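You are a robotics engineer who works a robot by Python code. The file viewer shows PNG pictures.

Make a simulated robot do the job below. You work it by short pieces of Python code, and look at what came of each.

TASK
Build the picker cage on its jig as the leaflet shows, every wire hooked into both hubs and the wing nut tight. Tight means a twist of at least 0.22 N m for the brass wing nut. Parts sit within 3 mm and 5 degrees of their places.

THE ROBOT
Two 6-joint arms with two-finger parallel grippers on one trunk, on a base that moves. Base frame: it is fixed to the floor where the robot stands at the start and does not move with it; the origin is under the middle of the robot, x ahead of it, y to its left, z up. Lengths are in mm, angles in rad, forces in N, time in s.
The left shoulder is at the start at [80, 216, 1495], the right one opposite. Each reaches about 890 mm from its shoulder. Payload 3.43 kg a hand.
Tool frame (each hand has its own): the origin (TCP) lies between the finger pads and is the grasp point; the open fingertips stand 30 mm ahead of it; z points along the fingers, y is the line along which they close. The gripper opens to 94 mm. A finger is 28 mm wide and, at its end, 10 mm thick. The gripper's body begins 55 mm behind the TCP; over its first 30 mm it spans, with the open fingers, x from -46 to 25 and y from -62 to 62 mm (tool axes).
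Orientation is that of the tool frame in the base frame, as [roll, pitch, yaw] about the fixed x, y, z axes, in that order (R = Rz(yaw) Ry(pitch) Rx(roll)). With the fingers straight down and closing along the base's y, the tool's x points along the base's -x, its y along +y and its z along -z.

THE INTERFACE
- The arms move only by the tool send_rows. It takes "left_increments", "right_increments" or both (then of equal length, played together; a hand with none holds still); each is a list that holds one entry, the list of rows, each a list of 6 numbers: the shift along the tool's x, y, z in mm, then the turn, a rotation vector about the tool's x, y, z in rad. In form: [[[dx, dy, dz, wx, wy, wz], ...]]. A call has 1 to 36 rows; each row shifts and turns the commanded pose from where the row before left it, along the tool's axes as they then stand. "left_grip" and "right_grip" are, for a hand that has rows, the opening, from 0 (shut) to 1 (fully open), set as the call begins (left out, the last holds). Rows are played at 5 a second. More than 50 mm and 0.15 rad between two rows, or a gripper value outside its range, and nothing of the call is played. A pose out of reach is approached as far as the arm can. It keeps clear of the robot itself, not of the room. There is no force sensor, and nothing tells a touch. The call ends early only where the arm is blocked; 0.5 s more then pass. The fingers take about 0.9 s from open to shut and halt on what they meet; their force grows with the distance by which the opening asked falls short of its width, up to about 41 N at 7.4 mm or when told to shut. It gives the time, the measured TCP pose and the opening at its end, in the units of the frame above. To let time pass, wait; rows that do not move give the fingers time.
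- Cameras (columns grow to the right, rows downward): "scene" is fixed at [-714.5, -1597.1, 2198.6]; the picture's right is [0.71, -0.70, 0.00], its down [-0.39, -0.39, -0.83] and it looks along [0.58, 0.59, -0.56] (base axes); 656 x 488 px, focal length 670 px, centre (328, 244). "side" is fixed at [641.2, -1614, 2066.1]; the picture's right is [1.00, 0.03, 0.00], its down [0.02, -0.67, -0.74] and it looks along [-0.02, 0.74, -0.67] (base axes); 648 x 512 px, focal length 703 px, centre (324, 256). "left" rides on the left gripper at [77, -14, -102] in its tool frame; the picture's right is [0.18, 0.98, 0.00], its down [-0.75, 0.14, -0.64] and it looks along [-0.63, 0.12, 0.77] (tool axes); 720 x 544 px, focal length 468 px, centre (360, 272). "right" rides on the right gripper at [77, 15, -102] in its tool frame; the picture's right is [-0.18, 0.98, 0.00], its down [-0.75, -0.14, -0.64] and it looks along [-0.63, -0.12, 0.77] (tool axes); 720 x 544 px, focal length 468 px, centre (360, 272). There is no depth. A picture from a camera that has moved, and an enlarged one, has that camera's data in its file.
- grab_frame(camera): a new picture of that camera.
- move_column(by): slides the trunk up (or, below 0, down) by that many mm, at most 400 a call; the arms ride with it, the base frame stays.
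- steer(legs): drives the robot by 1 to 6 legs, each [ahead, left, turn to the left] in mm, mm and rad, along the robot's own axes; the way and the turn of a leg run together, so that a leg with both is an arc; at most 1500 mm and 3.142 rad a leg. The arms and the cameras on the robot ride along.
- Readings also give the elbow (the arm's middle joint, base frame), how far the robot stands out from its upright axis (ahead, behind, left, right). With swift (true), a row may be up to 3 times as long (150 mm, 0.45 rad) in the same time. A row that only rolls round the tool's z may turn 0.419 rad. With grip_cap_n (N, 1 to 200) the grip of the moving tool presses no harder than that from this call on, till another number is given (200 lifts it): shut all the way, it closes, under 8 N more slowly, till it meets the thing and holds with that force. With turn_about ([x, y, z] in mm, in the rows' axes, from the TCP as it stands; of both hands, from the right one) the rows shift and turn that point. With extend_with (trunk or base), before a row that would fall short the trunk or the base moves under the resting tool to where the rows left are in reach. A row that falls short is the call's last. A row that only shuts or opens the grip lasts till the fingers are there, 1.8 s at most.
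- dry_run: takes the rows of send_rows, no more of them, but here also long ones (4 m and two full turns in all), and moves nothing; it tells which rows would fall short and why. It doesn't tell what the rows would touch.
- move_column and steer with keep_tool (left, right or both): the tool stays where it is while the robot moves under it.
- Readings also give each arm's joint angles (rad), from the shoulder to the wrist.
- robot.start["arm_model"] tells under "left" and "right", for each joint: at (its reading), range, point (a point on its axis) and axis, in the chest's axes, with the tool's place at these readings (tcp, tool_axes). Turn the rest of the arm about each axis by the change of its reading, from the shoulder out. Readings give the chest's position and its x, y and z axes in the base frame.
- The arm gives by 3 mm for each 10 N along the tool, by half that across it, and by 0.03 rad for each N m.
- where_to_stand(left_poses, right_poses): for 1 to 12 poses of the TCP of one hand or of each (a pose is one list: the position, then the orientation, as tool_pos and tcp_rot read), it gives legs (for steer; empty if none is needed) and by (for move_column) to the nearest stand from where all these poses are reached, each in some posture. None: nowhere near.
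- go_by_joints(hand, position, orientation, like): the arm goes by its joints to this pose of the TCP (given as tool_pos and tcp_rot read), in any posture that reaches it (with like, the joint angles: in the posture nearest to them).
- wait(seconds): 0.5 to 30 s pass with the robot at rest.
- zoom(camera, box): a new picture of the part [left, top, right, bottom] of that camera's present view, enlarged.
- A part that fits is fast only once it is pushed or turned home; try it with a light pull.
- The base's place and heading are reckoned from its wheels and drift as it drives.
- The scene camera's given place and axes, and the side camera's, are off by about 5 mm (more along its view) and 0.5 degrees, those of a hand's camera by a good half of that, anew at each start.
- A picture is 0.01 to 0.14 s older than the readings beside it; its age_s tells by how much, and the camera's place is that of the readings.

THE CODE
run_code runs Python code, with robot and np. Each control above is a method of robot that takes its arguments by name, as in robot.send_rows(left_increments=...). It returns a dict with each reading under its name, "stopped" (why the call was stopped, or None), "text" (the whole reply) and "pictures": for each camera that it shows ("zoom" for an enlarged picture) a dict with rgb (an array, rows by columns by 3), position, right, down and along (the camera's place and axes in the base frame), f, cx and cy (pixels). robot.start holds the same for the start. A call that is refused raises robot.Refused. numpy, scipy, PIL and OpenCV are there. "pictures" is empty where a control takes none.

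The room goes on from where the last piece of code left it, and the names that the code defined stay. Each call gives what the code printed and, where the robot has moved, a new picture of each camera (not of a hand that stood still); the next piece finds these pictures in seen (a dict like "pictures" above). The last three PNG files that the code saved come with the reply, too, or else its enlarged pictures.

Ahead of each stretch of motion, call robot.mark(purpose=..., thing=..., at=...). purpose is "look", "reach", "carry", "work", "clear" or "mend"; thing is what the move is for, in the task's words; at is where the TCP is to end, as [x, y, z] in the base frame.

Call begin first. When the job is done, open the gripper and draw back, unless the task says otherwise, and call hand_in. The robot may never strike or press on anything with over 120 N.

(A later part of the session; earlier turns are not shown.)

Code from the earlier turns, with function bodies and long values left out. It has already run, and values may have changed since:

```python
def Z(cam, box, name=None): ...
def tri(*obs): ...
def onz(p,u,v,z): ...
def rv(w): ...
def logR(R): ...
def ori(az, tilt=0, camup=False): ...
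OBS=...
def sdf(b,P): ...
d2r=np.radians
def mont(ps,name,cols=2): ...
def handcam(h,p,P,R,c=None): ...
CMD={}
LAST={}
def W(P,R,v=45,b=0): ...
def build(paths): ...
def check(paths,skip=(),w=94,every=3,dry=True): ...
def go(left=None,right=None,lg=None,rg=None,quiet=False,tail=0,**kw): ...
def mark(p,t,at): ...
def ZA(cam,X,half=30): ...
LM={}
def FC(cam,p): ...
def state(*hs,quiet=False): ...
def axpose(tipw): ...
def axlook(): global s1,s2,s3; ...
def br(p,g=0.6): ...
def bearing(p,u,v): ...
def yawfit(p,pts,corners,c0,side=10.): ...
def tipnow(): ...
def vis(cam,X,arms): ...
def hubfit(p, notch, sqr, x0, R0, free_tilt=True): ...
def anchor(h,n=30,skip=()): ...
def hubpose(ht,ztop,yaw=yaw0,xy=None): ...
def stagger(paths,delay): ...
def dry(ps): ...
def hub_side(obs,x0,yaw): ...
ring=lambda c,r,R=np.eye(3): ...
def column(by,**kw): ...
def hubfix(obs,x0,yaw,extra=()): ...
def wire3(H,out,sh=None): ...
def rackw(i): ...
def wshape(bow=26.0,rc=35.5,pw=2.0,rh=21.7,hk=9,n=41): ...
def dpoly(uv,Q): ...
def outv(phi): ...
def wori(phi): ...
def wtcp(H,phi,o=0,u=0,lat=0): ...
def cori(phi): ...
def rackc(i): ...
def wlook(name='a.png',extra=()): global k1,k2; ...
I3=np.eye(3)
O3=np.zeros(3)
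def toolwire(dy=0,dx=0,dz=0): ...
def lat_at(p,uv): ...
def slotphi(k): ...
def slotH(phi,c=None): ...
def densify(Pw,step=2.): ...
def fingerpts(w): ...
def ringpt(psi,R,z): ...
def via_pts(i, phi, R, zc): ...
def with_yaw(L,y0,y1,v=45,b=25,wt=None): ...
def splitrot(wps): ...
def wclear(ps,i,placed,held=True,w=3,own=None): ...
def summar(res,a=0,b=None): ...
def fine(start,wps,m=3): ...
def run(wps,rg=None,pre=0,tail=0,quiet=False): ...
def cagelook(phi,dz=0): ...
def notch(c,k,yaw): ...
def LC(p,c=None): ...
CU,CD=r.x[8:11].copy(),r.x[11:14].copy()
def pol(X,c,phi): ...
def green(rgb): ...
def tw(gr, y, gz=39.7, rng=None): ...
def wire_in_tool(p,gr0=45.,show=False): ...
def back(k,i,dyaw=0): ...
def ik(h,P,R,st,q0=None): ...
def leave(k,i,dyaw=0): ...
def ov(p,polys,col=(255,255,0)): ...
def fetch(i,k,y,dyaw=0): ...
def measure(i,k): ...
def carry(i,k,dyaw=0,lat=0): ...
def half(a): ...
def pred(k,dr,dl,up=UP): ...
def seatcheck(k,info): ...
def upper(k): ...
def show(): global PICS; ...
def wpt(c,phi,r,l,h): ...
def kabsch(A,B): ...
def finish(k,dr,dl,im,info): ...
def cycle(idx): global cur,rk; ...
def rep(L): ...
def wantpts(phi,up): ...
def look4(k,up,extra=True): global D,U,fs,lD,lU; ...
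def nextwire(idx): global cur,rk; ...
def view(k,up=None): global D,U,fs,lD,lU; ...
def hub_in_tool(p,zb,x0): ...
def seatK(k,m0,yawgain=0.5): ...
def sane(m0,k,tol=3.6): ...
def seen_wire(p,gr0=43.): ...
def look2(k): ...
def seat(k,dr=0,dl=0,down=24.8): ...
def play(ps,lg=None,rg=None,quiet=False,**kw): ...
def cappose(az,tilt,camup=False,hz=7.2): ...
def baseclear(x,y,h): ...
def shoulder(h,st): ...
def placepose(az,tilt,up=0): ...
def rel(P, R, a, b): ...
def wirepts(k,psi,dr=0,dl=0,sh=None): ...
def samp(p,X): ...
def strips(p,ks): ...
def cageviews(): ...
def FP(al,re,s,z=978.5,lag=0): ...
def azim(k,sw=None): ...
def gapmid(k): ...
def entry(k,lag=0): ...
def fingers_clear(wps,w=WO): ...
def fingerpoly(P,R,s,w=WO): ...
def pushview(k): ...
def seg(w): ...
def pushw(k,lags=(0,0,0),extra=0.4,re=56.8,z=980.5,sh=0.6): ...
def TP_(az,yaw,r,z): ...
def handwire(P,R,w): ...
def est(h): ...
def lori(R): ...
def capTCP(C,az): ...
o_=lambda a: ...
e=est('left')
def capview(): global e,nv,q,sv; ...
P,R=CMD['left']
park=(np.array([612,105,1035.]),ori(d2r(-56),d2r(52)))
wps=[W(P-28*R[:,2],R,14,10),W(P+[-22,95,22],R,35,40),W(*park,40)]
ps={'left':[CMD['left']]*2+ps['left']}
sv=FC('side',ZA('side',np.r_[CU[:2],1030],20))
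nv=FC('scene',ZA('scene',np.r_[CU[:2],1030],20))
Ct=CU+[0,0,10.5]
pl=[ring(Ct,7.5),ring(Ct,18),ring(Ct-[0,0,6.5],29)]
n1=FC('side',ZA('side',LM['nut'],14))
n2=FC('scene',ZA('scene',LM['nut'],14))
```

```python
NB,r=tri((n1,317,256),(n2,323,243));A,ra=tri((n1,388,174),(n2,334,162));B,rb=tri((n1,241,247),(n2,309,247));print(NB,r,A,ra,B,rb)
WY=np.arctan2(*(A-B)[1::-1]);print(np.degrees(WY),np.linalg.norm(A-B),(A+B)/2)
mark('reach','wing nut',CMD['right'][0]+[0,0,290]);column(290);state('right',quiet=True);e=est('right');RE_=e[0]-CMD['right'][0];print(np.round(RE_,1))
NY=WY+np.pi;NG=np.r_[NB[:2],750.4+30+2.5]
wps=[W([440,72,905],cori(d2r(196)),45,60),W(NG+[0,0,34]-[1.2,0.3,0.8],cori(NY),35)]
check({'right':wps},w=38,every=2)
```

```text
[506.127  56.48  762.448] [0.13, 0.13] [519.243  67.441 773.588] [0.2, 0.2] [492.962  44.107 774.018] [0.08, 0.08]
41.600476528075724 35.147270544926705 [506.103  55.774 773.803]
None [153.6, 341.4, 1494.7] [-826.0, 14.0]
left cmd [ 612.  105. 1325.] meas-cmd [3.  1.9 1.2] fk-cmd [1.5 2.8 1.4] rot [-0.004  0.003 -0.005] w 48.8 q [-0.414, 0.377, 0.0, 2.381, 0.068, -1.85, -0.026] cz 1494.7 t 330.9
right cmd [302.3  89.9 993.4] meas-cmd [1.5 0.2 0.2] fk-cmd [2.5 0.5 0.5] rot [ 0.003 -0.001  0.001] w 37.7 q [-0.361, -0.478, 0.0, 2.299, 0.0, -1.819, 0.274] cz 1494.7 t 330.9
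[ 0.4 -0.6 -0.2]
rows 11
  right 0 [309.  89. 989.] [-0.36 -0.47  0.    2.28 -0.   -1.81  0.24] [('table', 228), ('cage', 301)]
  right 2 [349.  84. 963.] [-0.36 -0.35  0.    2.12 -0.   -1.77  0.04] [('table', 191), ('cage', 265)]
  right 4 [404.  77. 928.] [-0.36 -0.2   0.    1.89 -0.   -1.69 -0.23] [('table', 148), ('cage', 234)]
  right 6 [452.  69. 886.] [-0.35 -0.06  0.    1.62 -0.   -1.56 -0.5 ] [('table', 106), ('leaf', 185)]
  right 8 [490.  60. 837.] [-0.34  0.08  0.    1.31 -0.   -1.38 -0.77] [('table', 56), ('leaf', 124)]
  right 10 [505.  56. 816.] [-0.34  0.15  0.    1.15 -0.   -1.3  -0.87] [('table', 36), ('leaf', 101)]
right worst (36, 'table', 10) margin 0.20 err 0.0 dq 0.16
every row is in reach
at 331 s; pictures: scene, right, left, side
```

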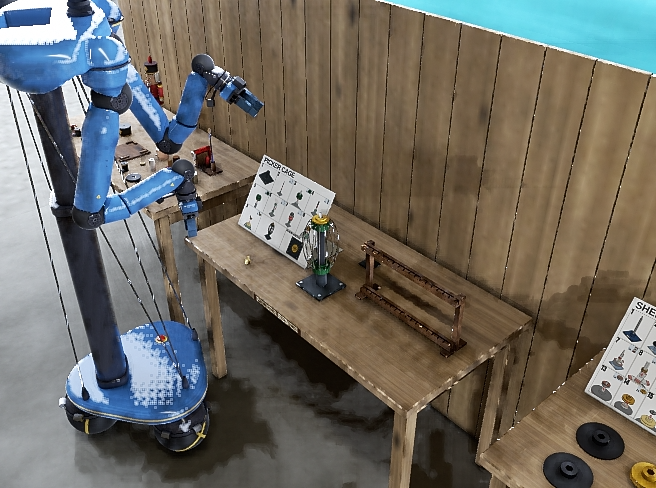

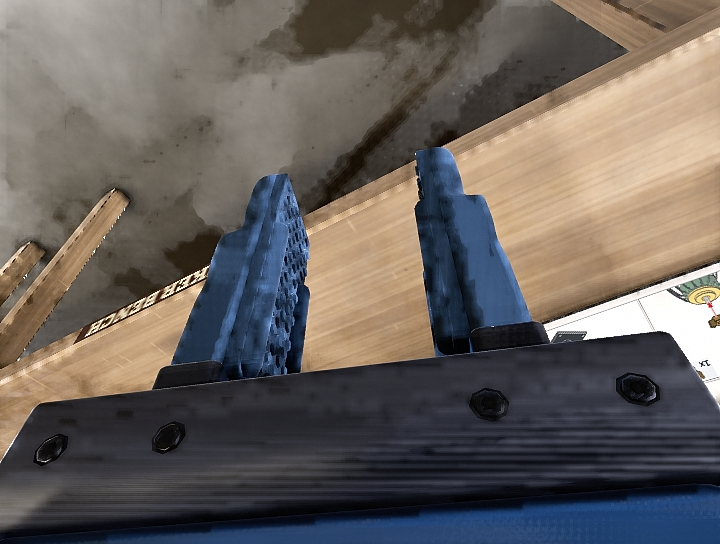

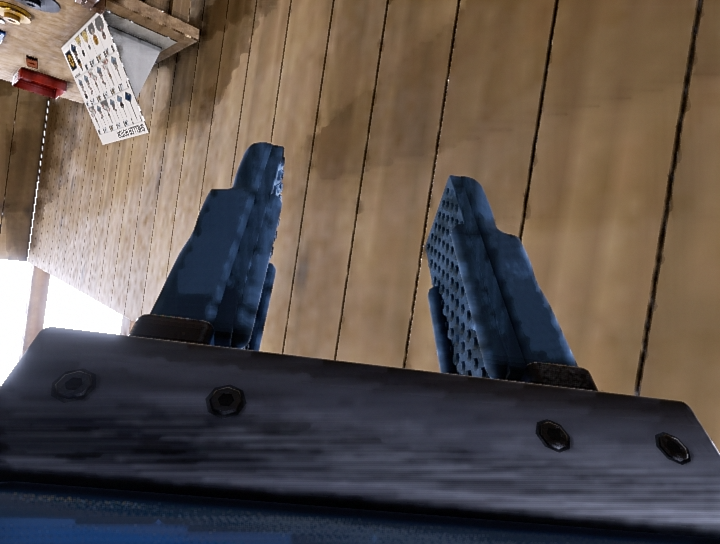

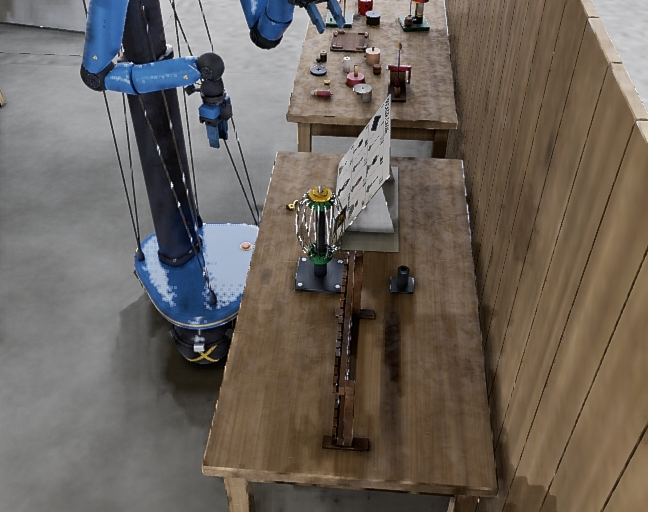

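```python
OFF=np.array([1.0,0,0.6])
wps=[W([440,72,905],cori(d2r(196)),45,60),W(NG+[0,0,42]-OFF,cori(NY),35,14),W(NG+[0,0,8]-OFF,cori(NY),16)]
mark('reach','wing nut',NG);run(wps,rg=34,quiet=True)
def nutpoly(C,yaw):
    # C: middle of the nut's base
    u=outv(yaw);v=outv(yaw+np.pi/2);L=[ring(C,9.8),ring(C+[0,0,12.1],9.0),ring(C+[0,0,12.1],4.1)]
    for s in(-1,1): L.append([C+s*a*u+b*v+[0,0,23.4] for a,b in((13.6,-1.9),(21.5,-1.9),(21.5,1.9),(13.6,1.9),(13.6,-1.9))])
    return L
state('right',quiet=True);e=est('right');print(np.round(e[0]-NG,1),np.round(logR(e[1]@wori(NY).T),4))
NC=np.r_[NB[:2],750.35];q=handcam('right',Z('right',[270,110,450,246]),*e);n1=FC('side',ZA('side',LM['nut']+[0,0,10],16));n2=FC('scene',ZA('scene',LM['nut']+[0,0,10],16))
mont([ov(q,nutpoly(NC,WY)+handwire(*e,34)),q],'a.png',2);mont([ov(c,nutpoly(NC,WY)+handwire(*e,34)) for c in(n1,n2)],'b.png',2)
```

```text
[ 0.6 -1.   8.2] [-0.004 -0.003 -0.002]
at 334 s; pictures: scene, right, side, a.png, b.png
```

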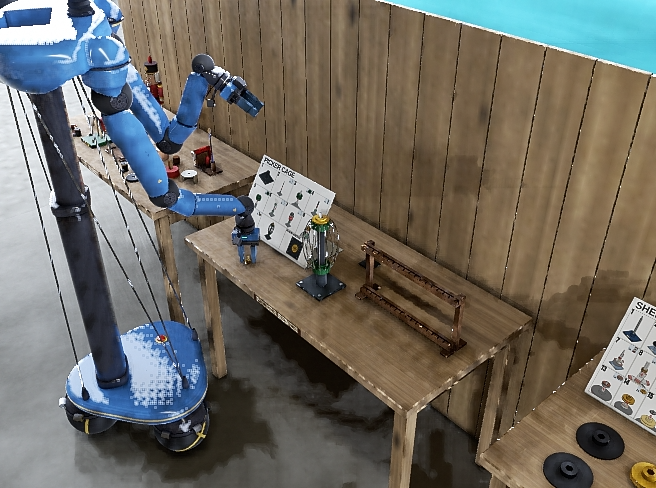

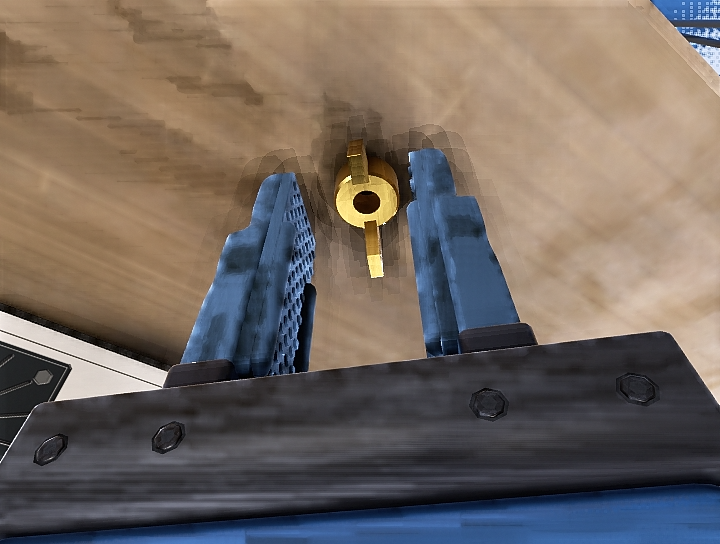

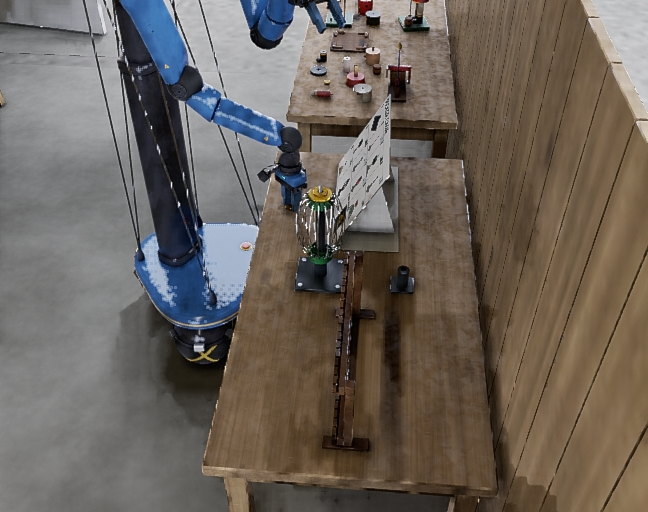

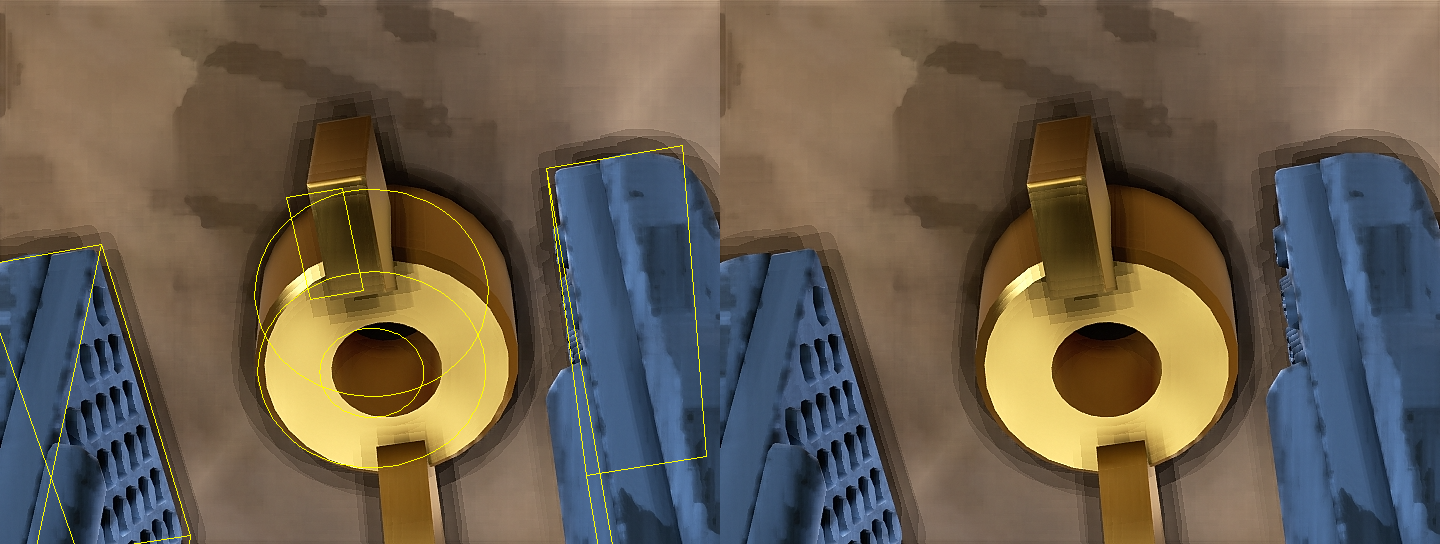

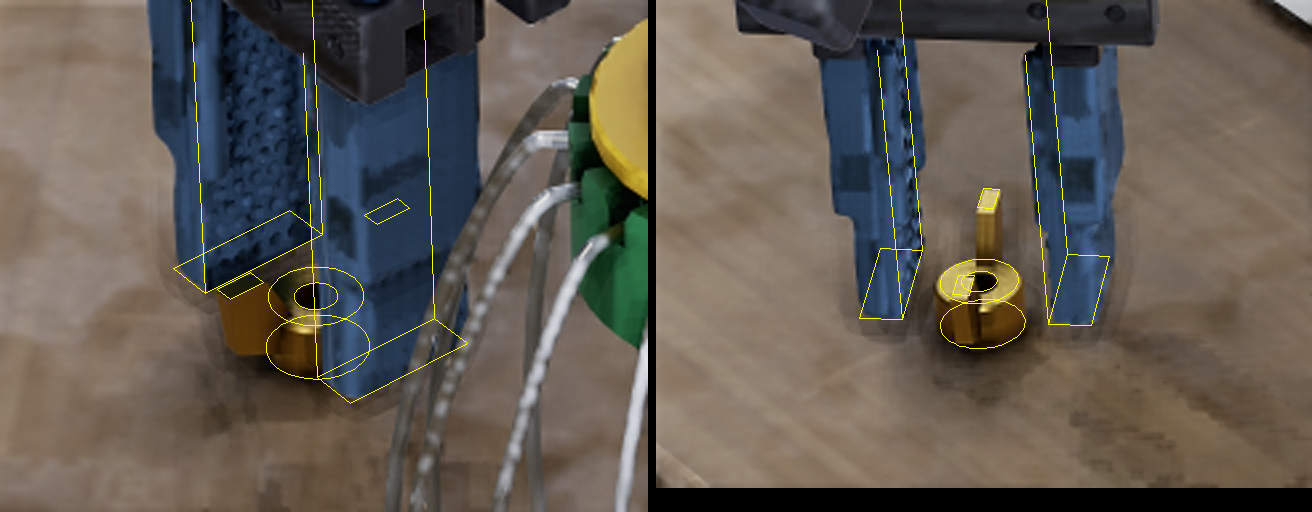

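```python
qt=handcam('right',q,O3,I3);zt=e[0][2]-762.45;c=onz(qt,386,370,zt);print(c,zt)
a=onz(qt,335,183,zt-11.3);b=onz(qt,373,287,zt-11.3);print(a,b, 'rim',onz(qt,265,372,zt),onz(qt,508,366,zt),onz(qt,331,372,zt),onz(qt,441,368,zt))
P,R=CMD['right'];P1=P+c[0]*R[:,0]+c[1]*R[:,1]+[0,0,-8.3]
run([W(P1,R,4)],quiet=True);play({'right':[(P1,R)]*3},rg=0,quiet=True);state('right',quiet=True);e=est('right');print(LAST['right_grip_width'],np.round(e[0],1))
zg=e[0][2];p0=Z('right',[270,110,450,246])
assert 16<LAST['right_grip_width']<23
mark('carry','wing nut',P1+[0,0,30]);run([W(P1+[0,0,25],R,10)],quiet=True);state('right',quiet=True);e=est('right');print(LAST['right_grip_width'],np.round(e[0],1))
p1=Z('right',[270,110,450,246]);mont([p0,p1],'a.png',2)
n1=FC('side',ZA('side',e[0]-[0,0,20],16));n2=FC('scene',ZA('scene',e[0]-[0,0,20],16));mont([ov(c_,nutpoly(e[0]-[0,0,zg-750.35],WY)+handwire(*e,LAST['right_grip_width'])) for c_ in(n1,n2)],'b.png',2)
```

```text
[ 0.011  2.425 28.605] 28.604983678303483
[21.838  2.658 17.305] [13.662  3.768 17.305] rim [ 1.584 -7.014 28.605] [-1.394 11.952 28.605] [ 0.627 -1.883 28.605] [-0.605  6.726 28.605]
19.6 [505.   57.6 782.9]
19.6 [503.7  56.9 807.9]
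at 337 s; pictures: scene, right, side, a.png, b.png
```

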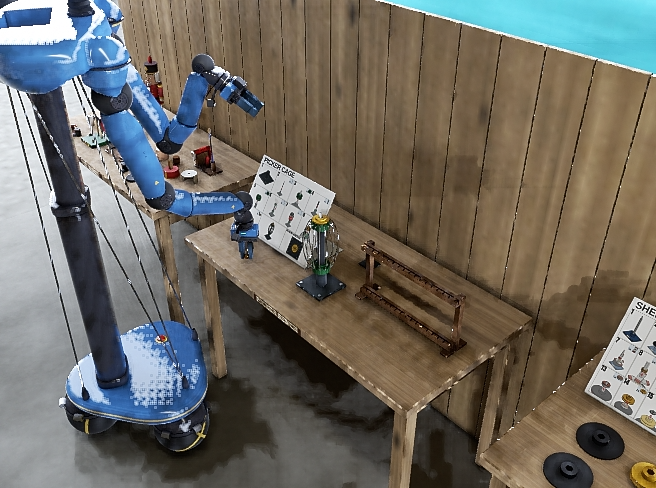

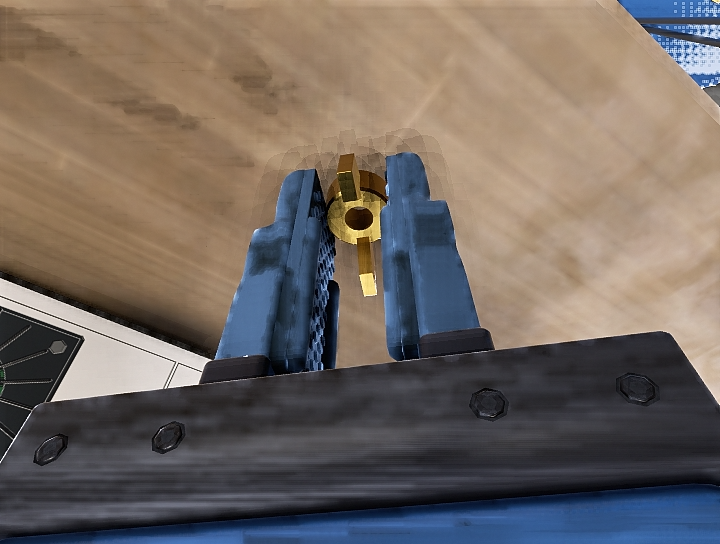

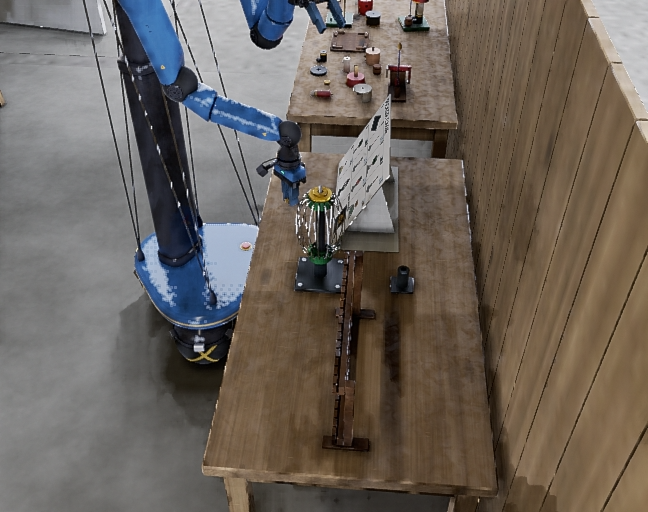

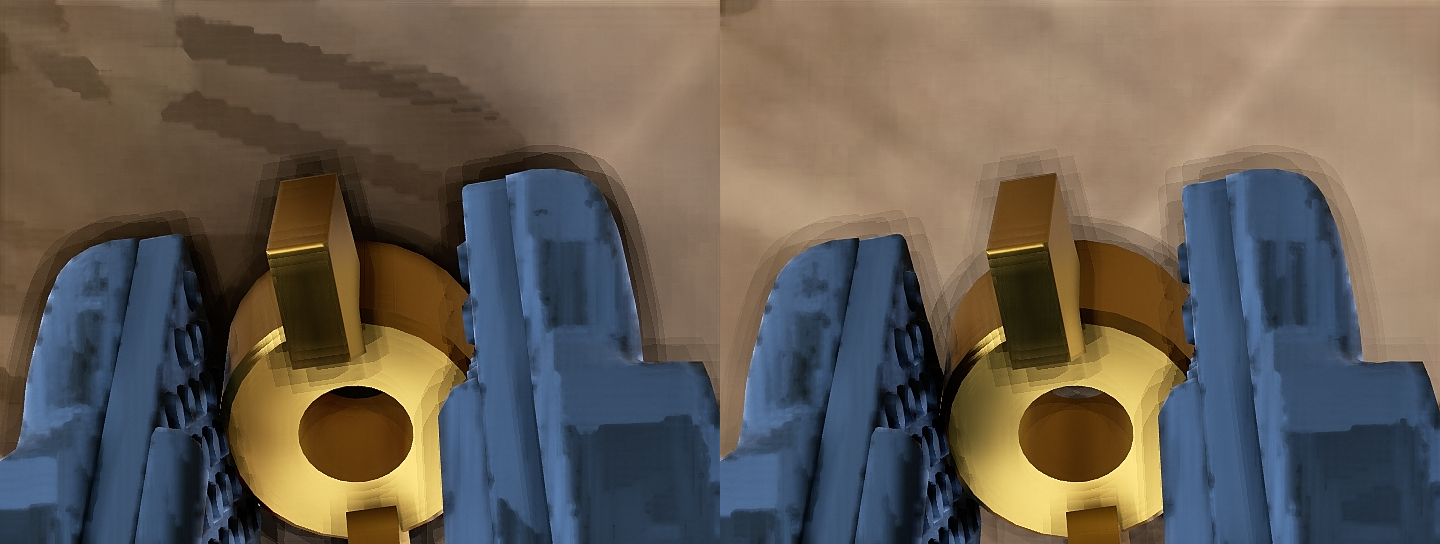

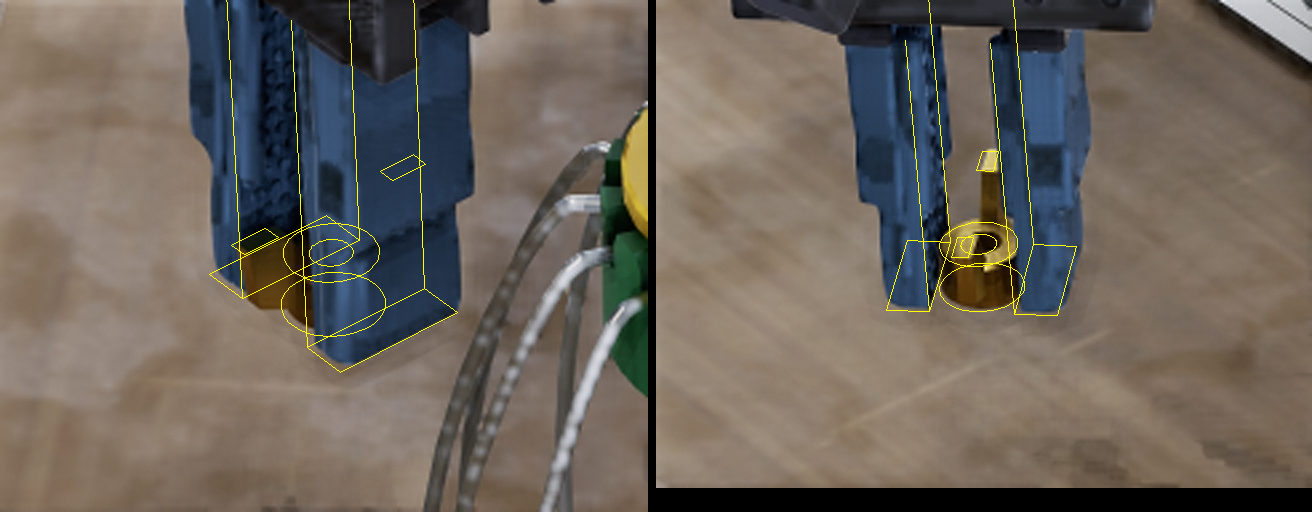

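```python
qt=handcam('right',p1,O3,I3);NT=onz(qt,356,434,zg-762.45);print(NT)
SC=np.array([CU[0]+0.3,CU[1],1054.8]);Y0=d2r(308)
PRE=SC+[0,0,32.5+8]-wori(Y0)@np.r_[NT[:2],0]
wps=[W([512,10,930],cori(d2r(245)),40,60),W([548,-110,1078],cori(d2r(280)),40,50),W([585,-205,1103],cori(d2r(302)),32,18),W(PRE-[0.3,0,0.8],cori(Y0),18)]
check({'right':wps},w=20,every=2)
ps,n=build({'right':wps});print([round(min(sdf(b,np.array(ring(P-[0,0,33],22))).min() for k,b in OBS.items() if k!='table')) for P,R in ps['right']])
```

```text
[-0.202 -0.028 20.499]
rows 15
  right 0 [504.  54. 817.] [-0.33  0.14  0.    1.16 -0.   -1.3  -0.91] [('table', 37), ('leaf', 108)]
  right 2 [508.  31. 877.] [-0.28  0.12  0.    1.39 -0.   -1.51 -1.17] [('table', 97), ('leaf', 130)]
  right 4 [517.  -5. 946.] [-0.2   0.15  0.    1.56 -0.   -1.71 -1.5 ] [('cage', 113), ('leaf', 157)]
  right 6 [ 531.  -53. 1007.] [-0.1   0.25  0.    1.62 -0.   -1.87 -1.84] [('cage', 91), ('axle', 126)]
  right 8 [ 546. -102. 1064.] [-0.02  0.38  0.    1.61 -0.   -1.99 -2.17] [('cage', 68), ('axle', 115)]
  right 10 [ 567. -159. 1091.] [ 0.06  0.53  0.    1.46  0.   -1.99 -2.49] [('cage', 35), ('axle', 65)]
  right 12 [ 588. -211. 1101.] [ 0.12  0.67  0.    1.24  0.   -1.91 -2.76] [('axle', 18), ('cage', 45)]
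  right 14 [ 601. -237. 1094.] [ 0.14  0.75  0.    1.07  0.   -1.82 -2.87] [('axle', 15), ('cage', 38)]
right worst (12, 'axle', 13) margin 0.00 err 0.0 dq 0.17
every row is in reach
[109, 116, 131, 145, 156, 136, 111, 86, 60, 39, 32, 28, 13, 10, 16]
at 337 s; pictures: scene, side
```

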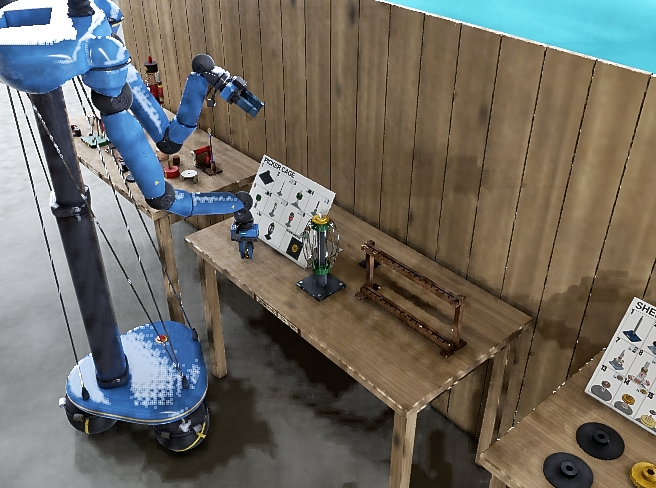

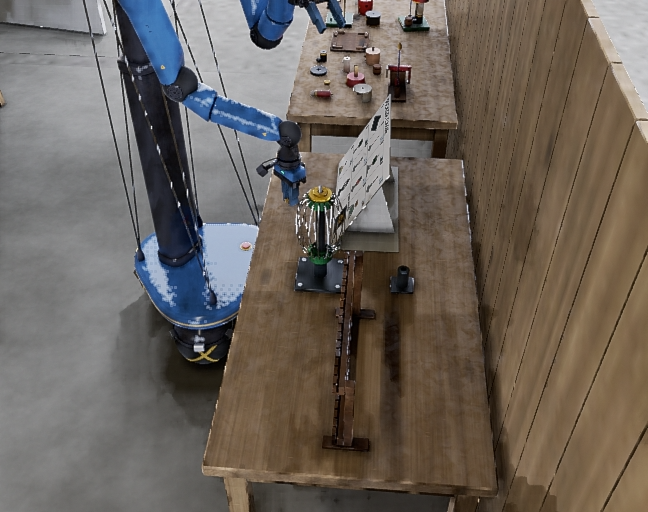

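```python
lean=lambda az,t:rv(-d2r(t)*outv(d2r(az)+np.pi/2))
wps=[W([512,10,930],cori(d2r(245)),40,60),W([548,-110,1080],lean(-27,7)@cori(d2r(280)),40,50),W([585,-205,1105],lean(-34,2)@cori(d2r(303)),32,18),W(PRE-[0.3,0,0.8],cori(d2r(311)),18)]
check({'right':wps},w=20,every=0);Y0=d2r(311)
mark('carry','wing nut',PRE);run(wps,quiet=True)
def nutview(zb=32.5,wy=0,name='a.png'):
    global sv,nv,q,e
    state('right',quiet=True);e=est('right');Cb=e[0]+e[1]@np.r_[NT[:2],zb];yw=np.arctan2(e[1][1,0],e[1][0,0])
    sv=FC('side',ZA('side',np.r_[CU[:2],1060],17));nv=FC('scene',ZA('scene',np.r_[CU[:2],1060],17));q=handcam('right',Z('right',[270,100,450,236]),*e)
    pl=nutpoly(Cb,yw+wy);sl=[[CU+[0,0,10.5],CU+[0,0,28.6]],ring(CU+[0,0,28.6],3),ring(CU+[0,0,10.5],18)]
    print('nut base - stud top',np.round(Cb-CU-[0,0,28.6],1),'est-cmd',np.round(e[0]-CMD['right'][0],1),'tilt',np.round(e[1][:2,2],4),'q7',LAST['right_joint angles'][6],'w',LAST['right_grip_width'])
    mont([ov(sv,pl+sl),ov(nv,pl+sl),sv,nv],name,2);mont([ov(q,pl+sl),q],'b.png',2)
nutview()
```

```text
rows 15
right worst (13, 'axle', 13) margin 0.07 err 0.0 dq 0.17
every row is in reach
nut base - stud top [ 0.2 -0.7  8.2] est-cmd [ 0.1 -0.5  1.1] tilt [ 0.002 -0.004] q7 -2.918 w 19.6
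at 340 s; pictures: scene, right, side, a.png, b.png
```

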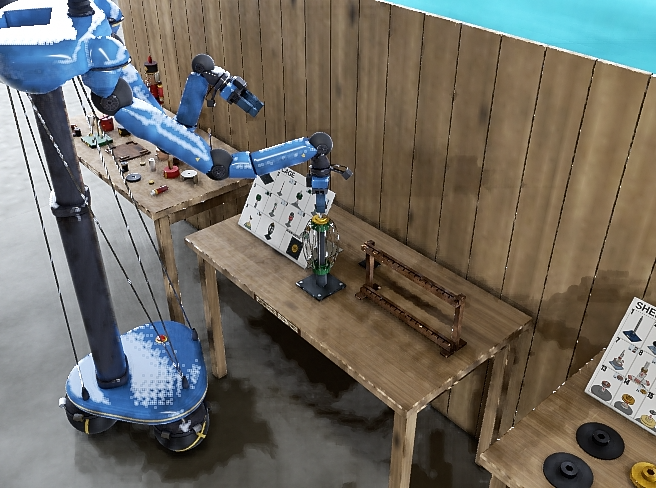

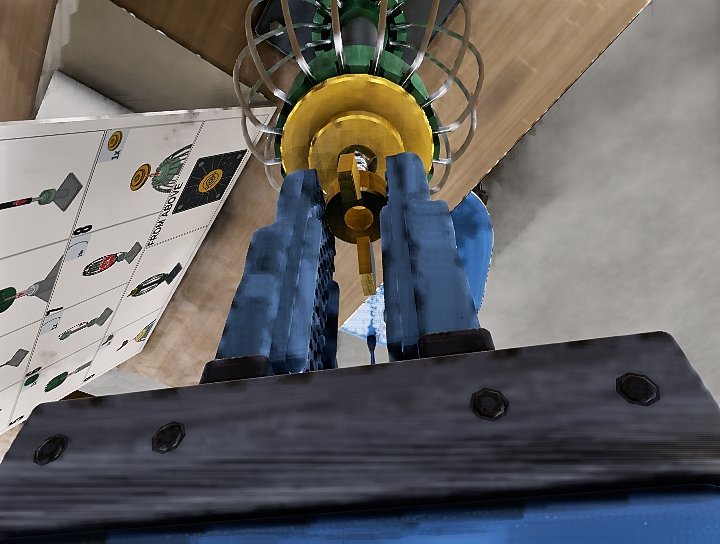

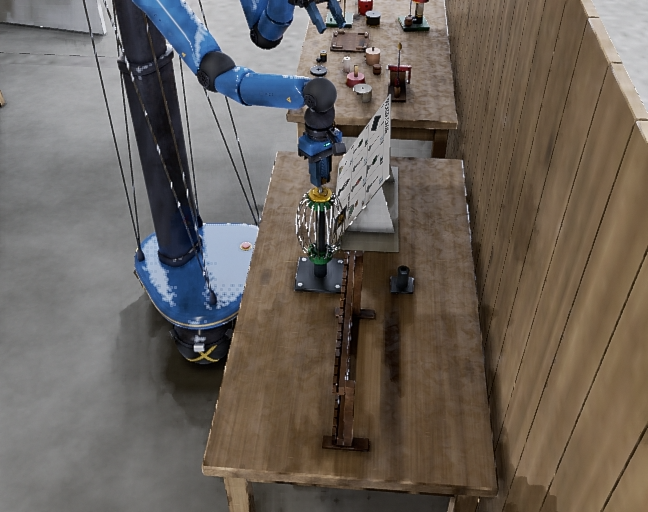

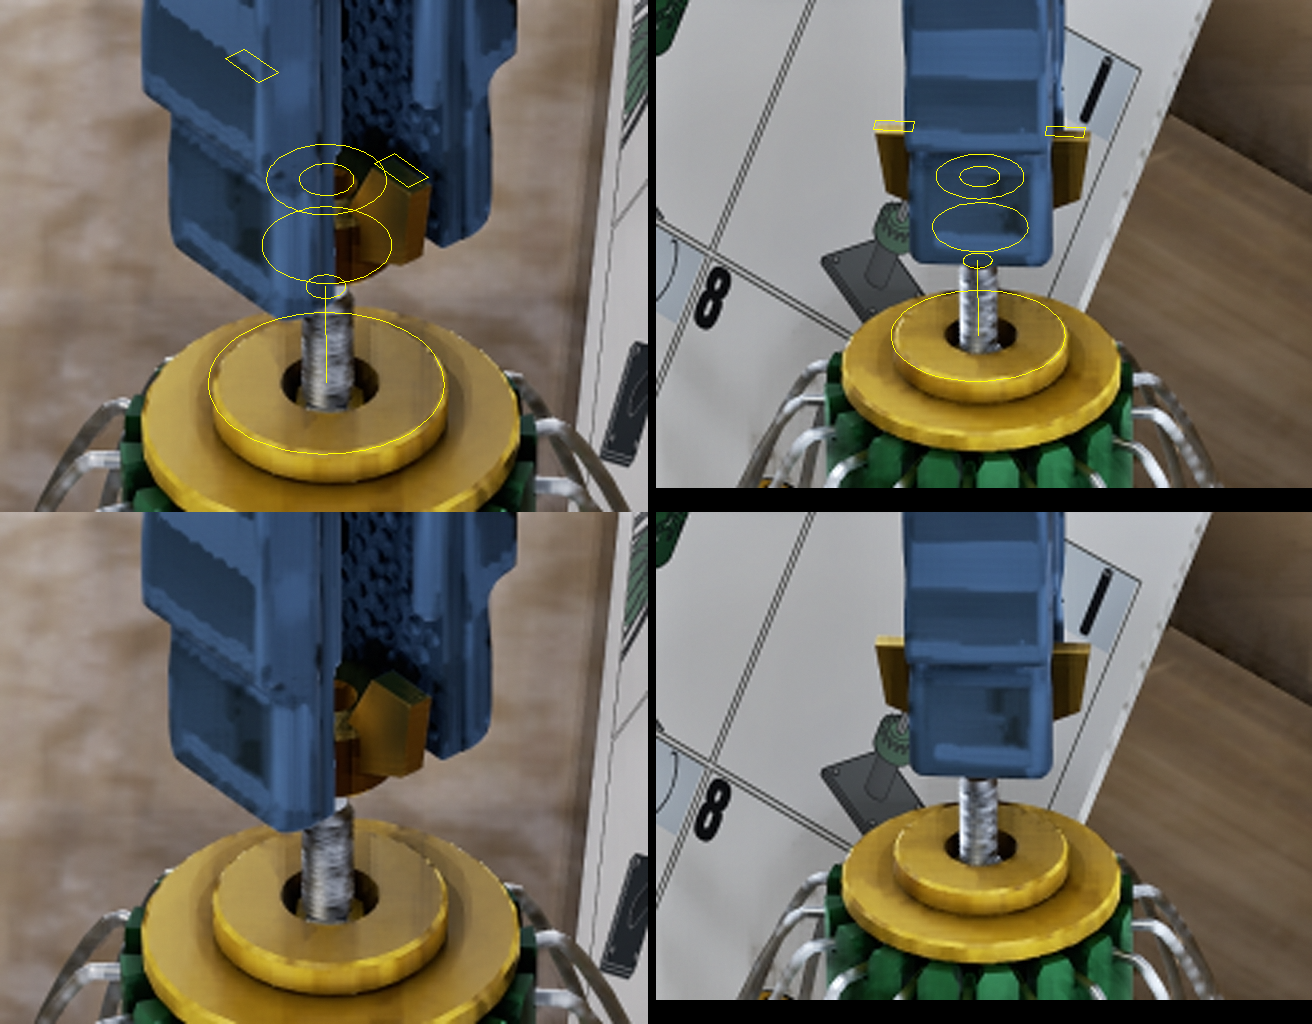

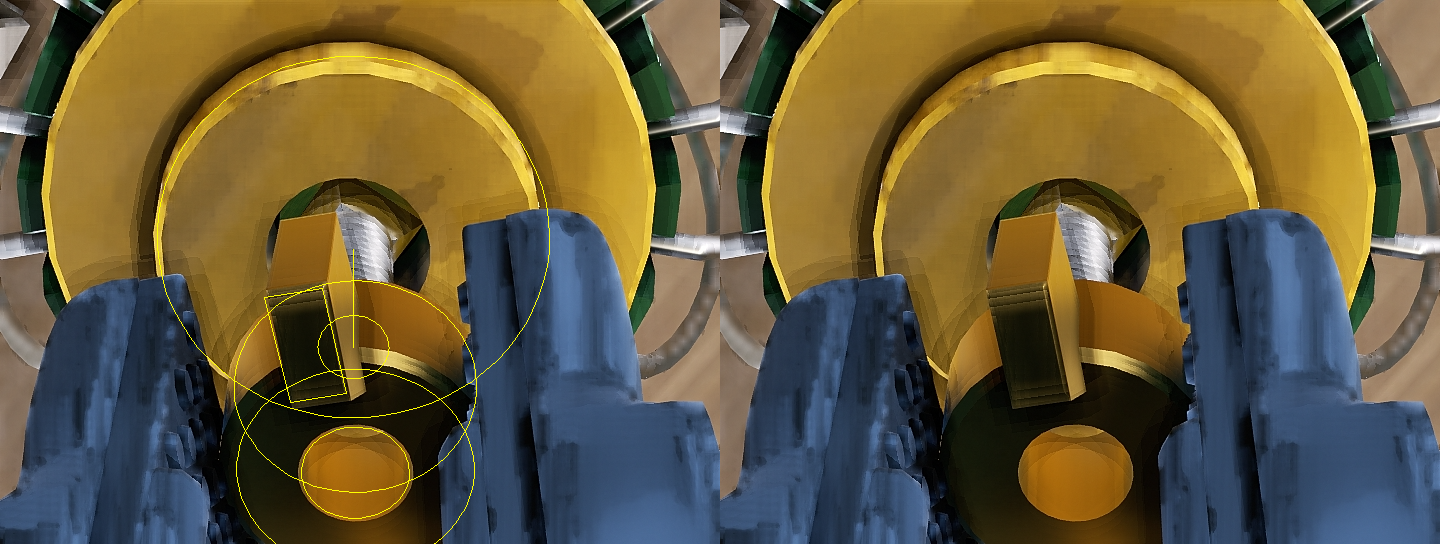

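```python
P,R=CMD['right'];P1=P+[-0.35,1.3,0];mark('carry','wing nut',P1+[0,0,-10.7])
run([W(P1+[0,0,-4],R,3,1),W(P1+[0,0,-10.7],R,2.2)],quiet=True);nutview()
```

```text
nut base - stud top [ 0.5  0.2 -3.5] est-cmd [ 0.8 -1.   0. ] tilt [ 0.002 -0.004] q7 -2.916 w 19.6
at 342 s; pictures: scene, right, side, a.png, b.png
```

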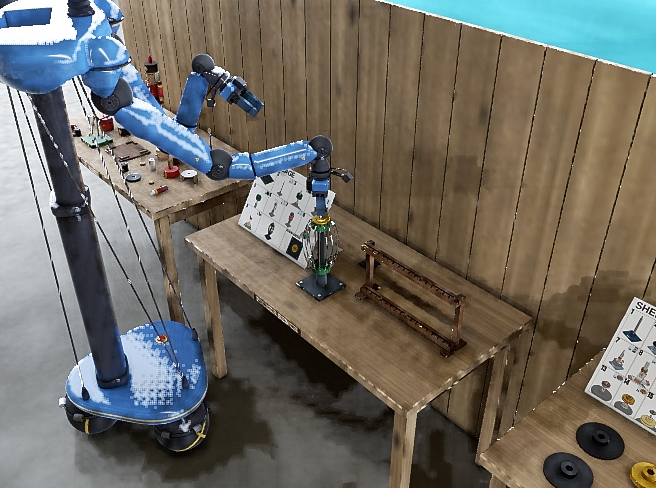

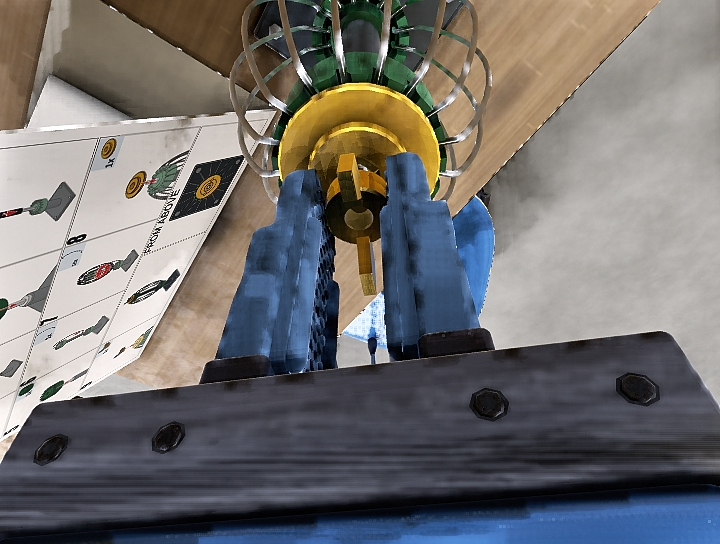

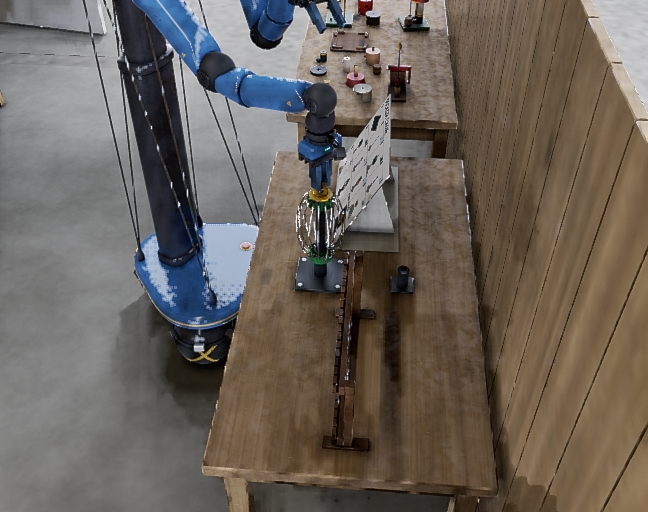

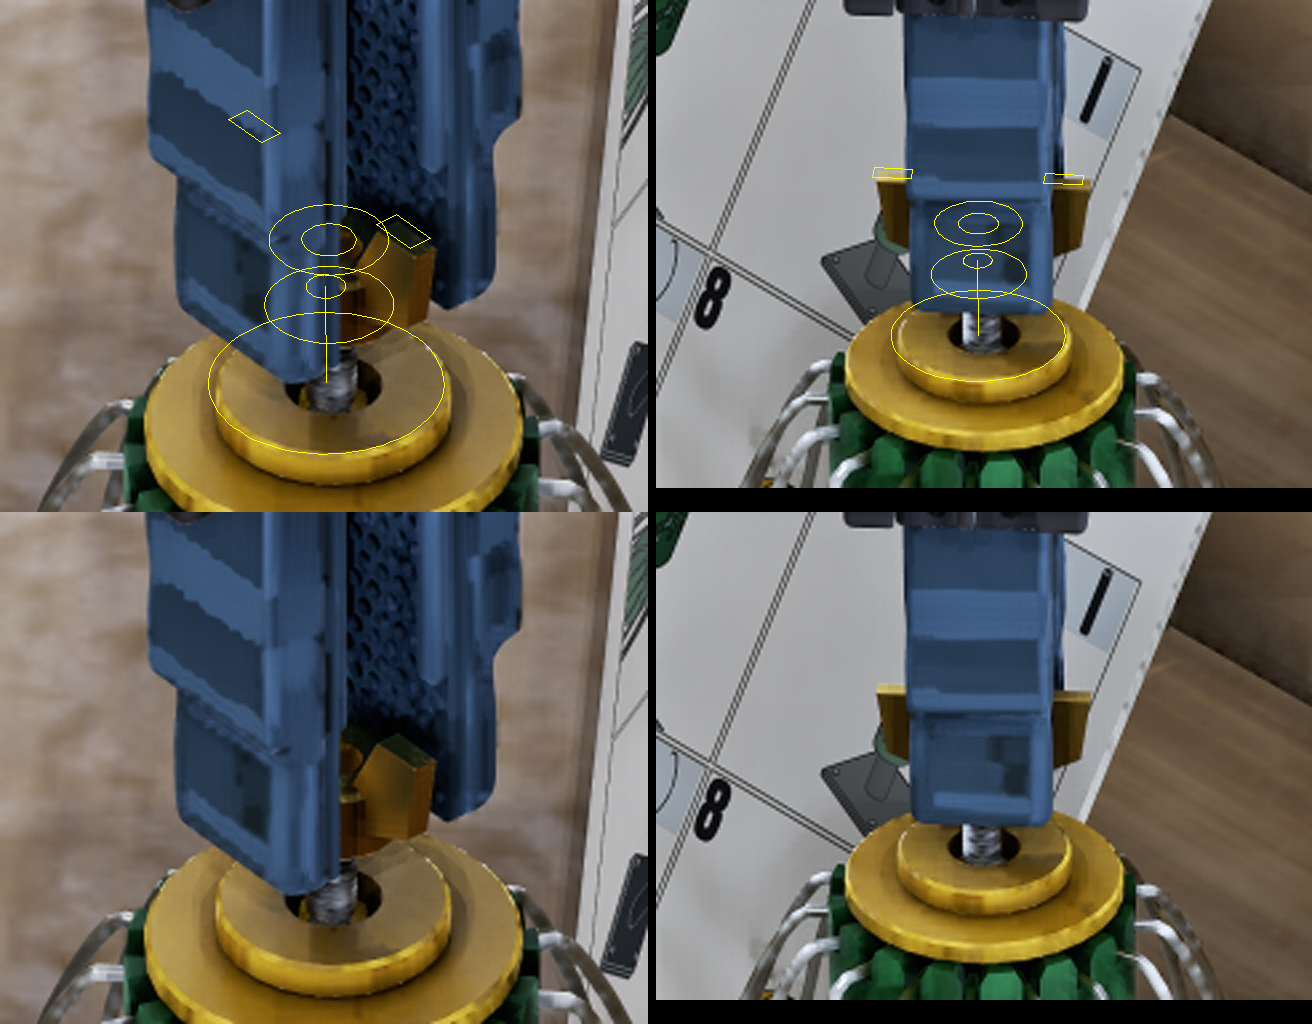

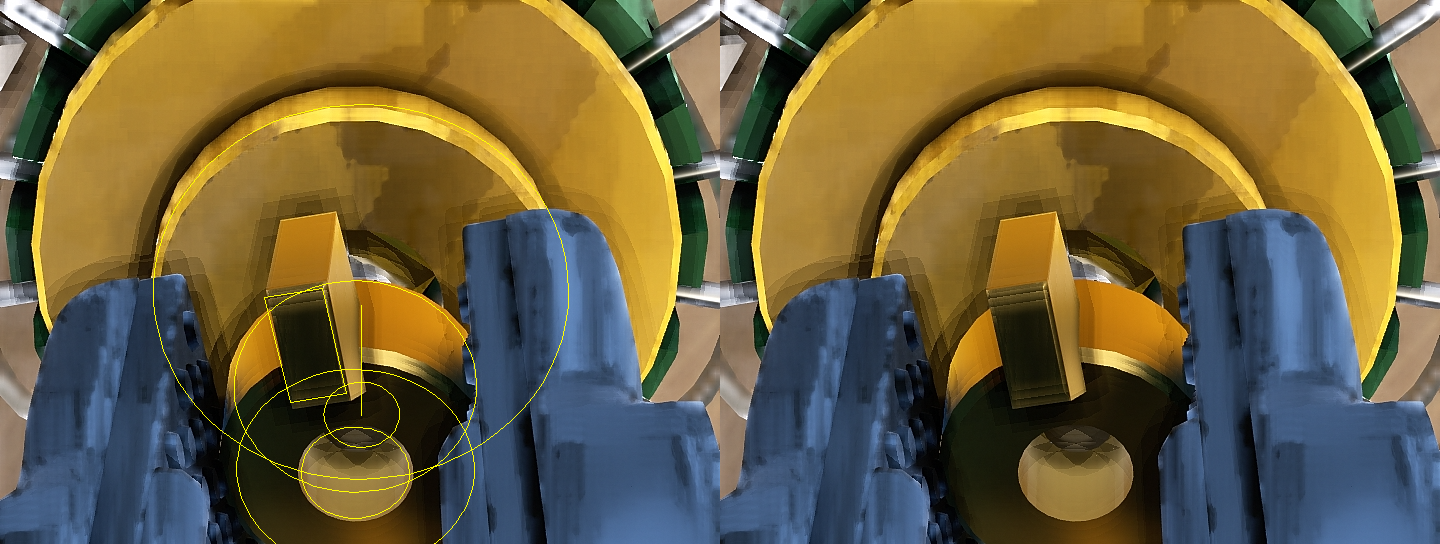

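```python
P,R=CMD['right'];P1=P+[-0.7,0.7,-3];run([W(P1,R,1.5)],quiet=True);nutview()
```

```text
nut base - stud top [-0.3  0.6 -5.6] est-cmd [ 0.6 -1.2  1. ] tilt [ 0.003 -0.005] q7 -2.915 w 19.6
at 343 s; pictures: scene, side, a.png, b.png
```

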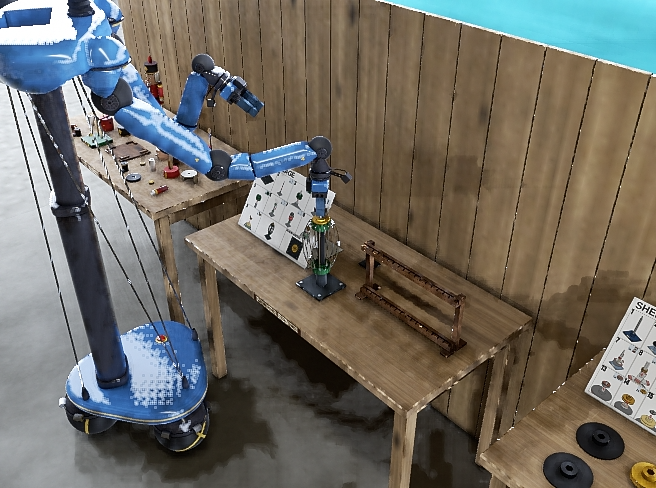

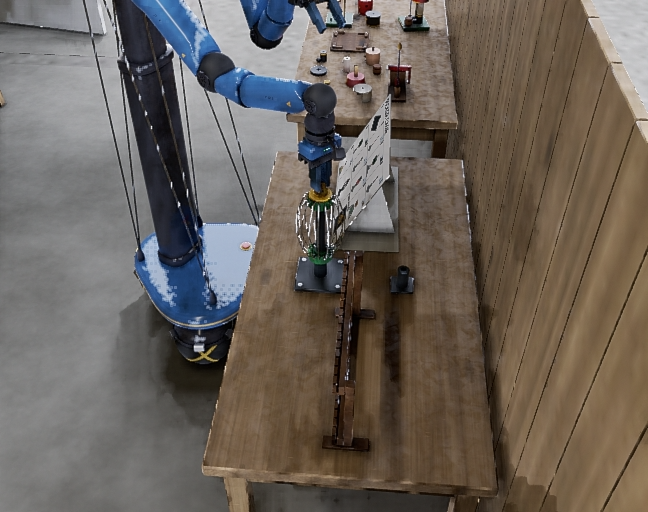

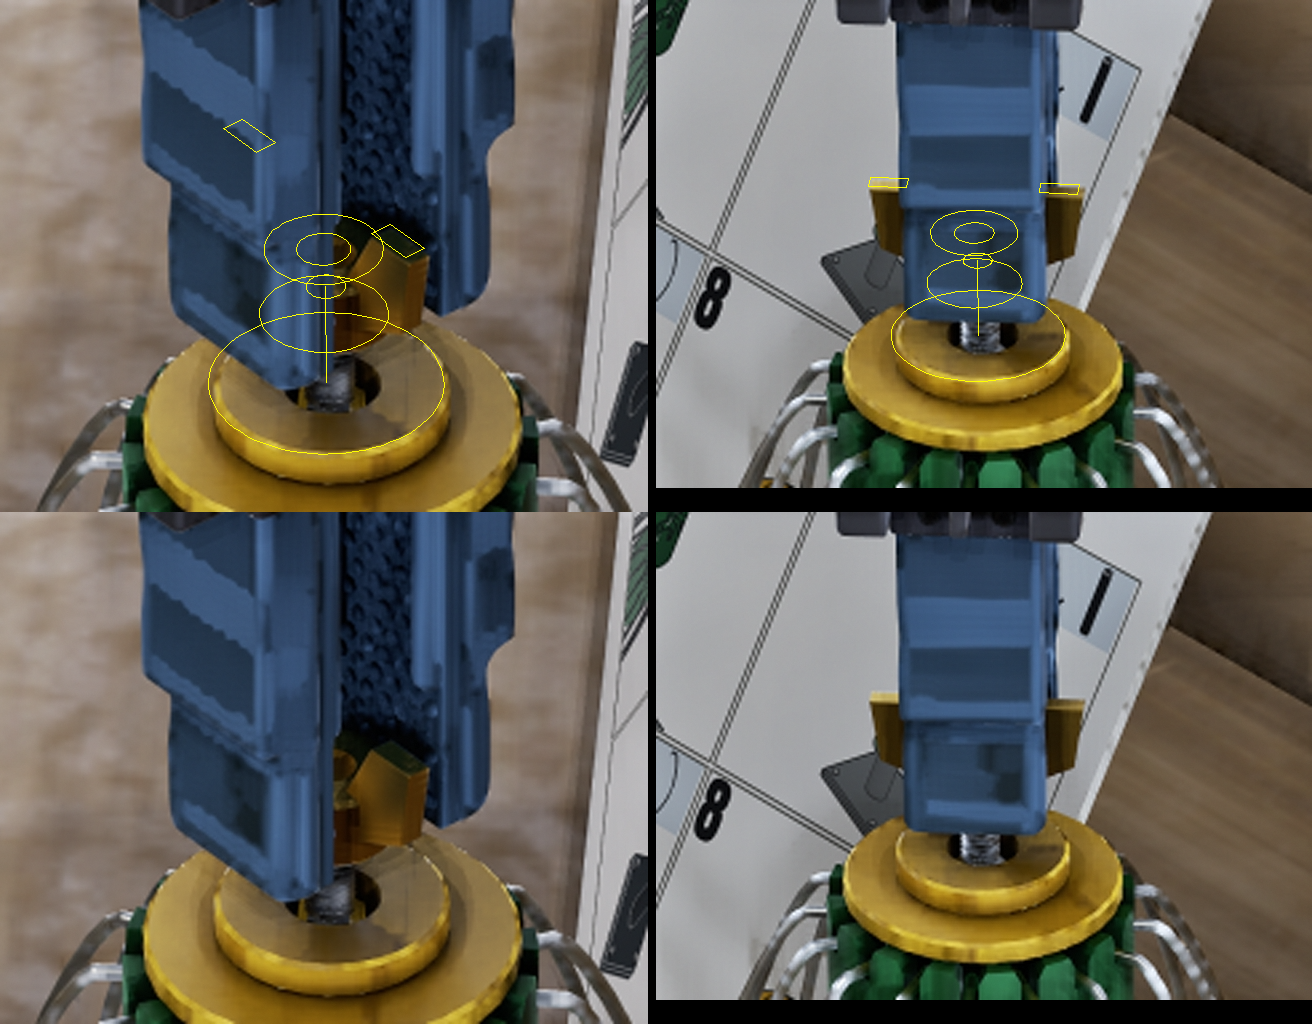

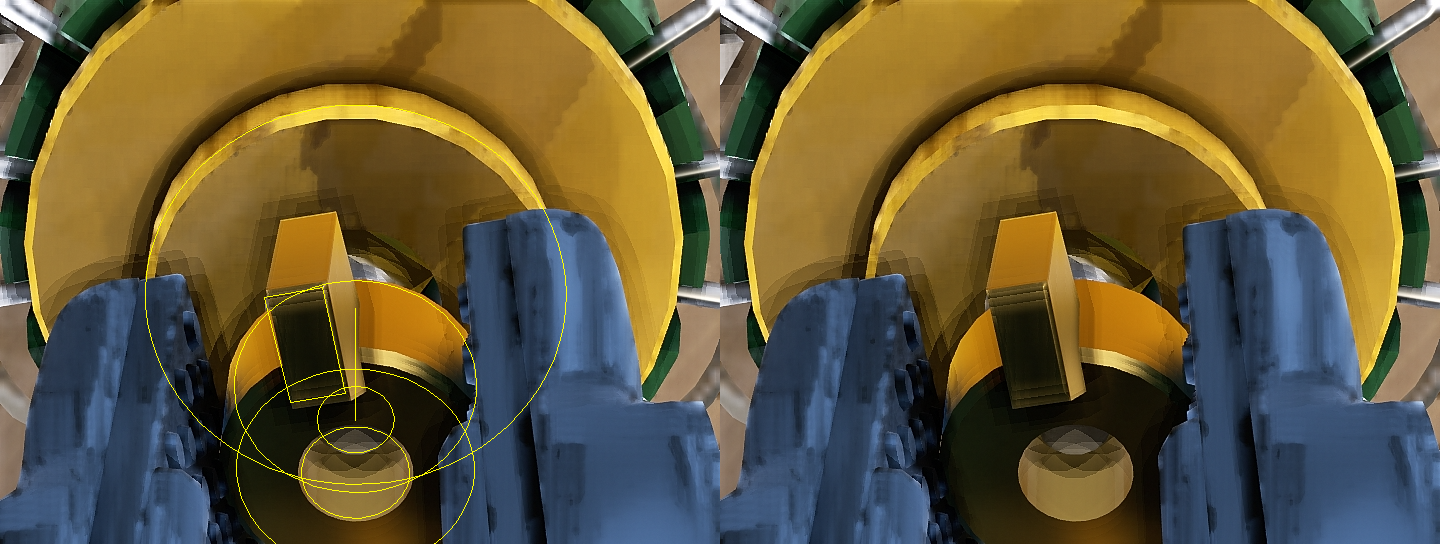

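```python
P,R=CMD['right'];P1=P+[0.25,-0.25,-3];run([W(P1,R,1.5)],quiet=True);nutview()
```

```text
nut base - stud top [-0.4  1.1 -8.7] est-cmd [ 0.4 -0.6  0.8] tilt [ 0.003 -0.004] q7 -2.915 w 19.6
at 344 s; pictures: scene, right, side, a.png, b.png
```

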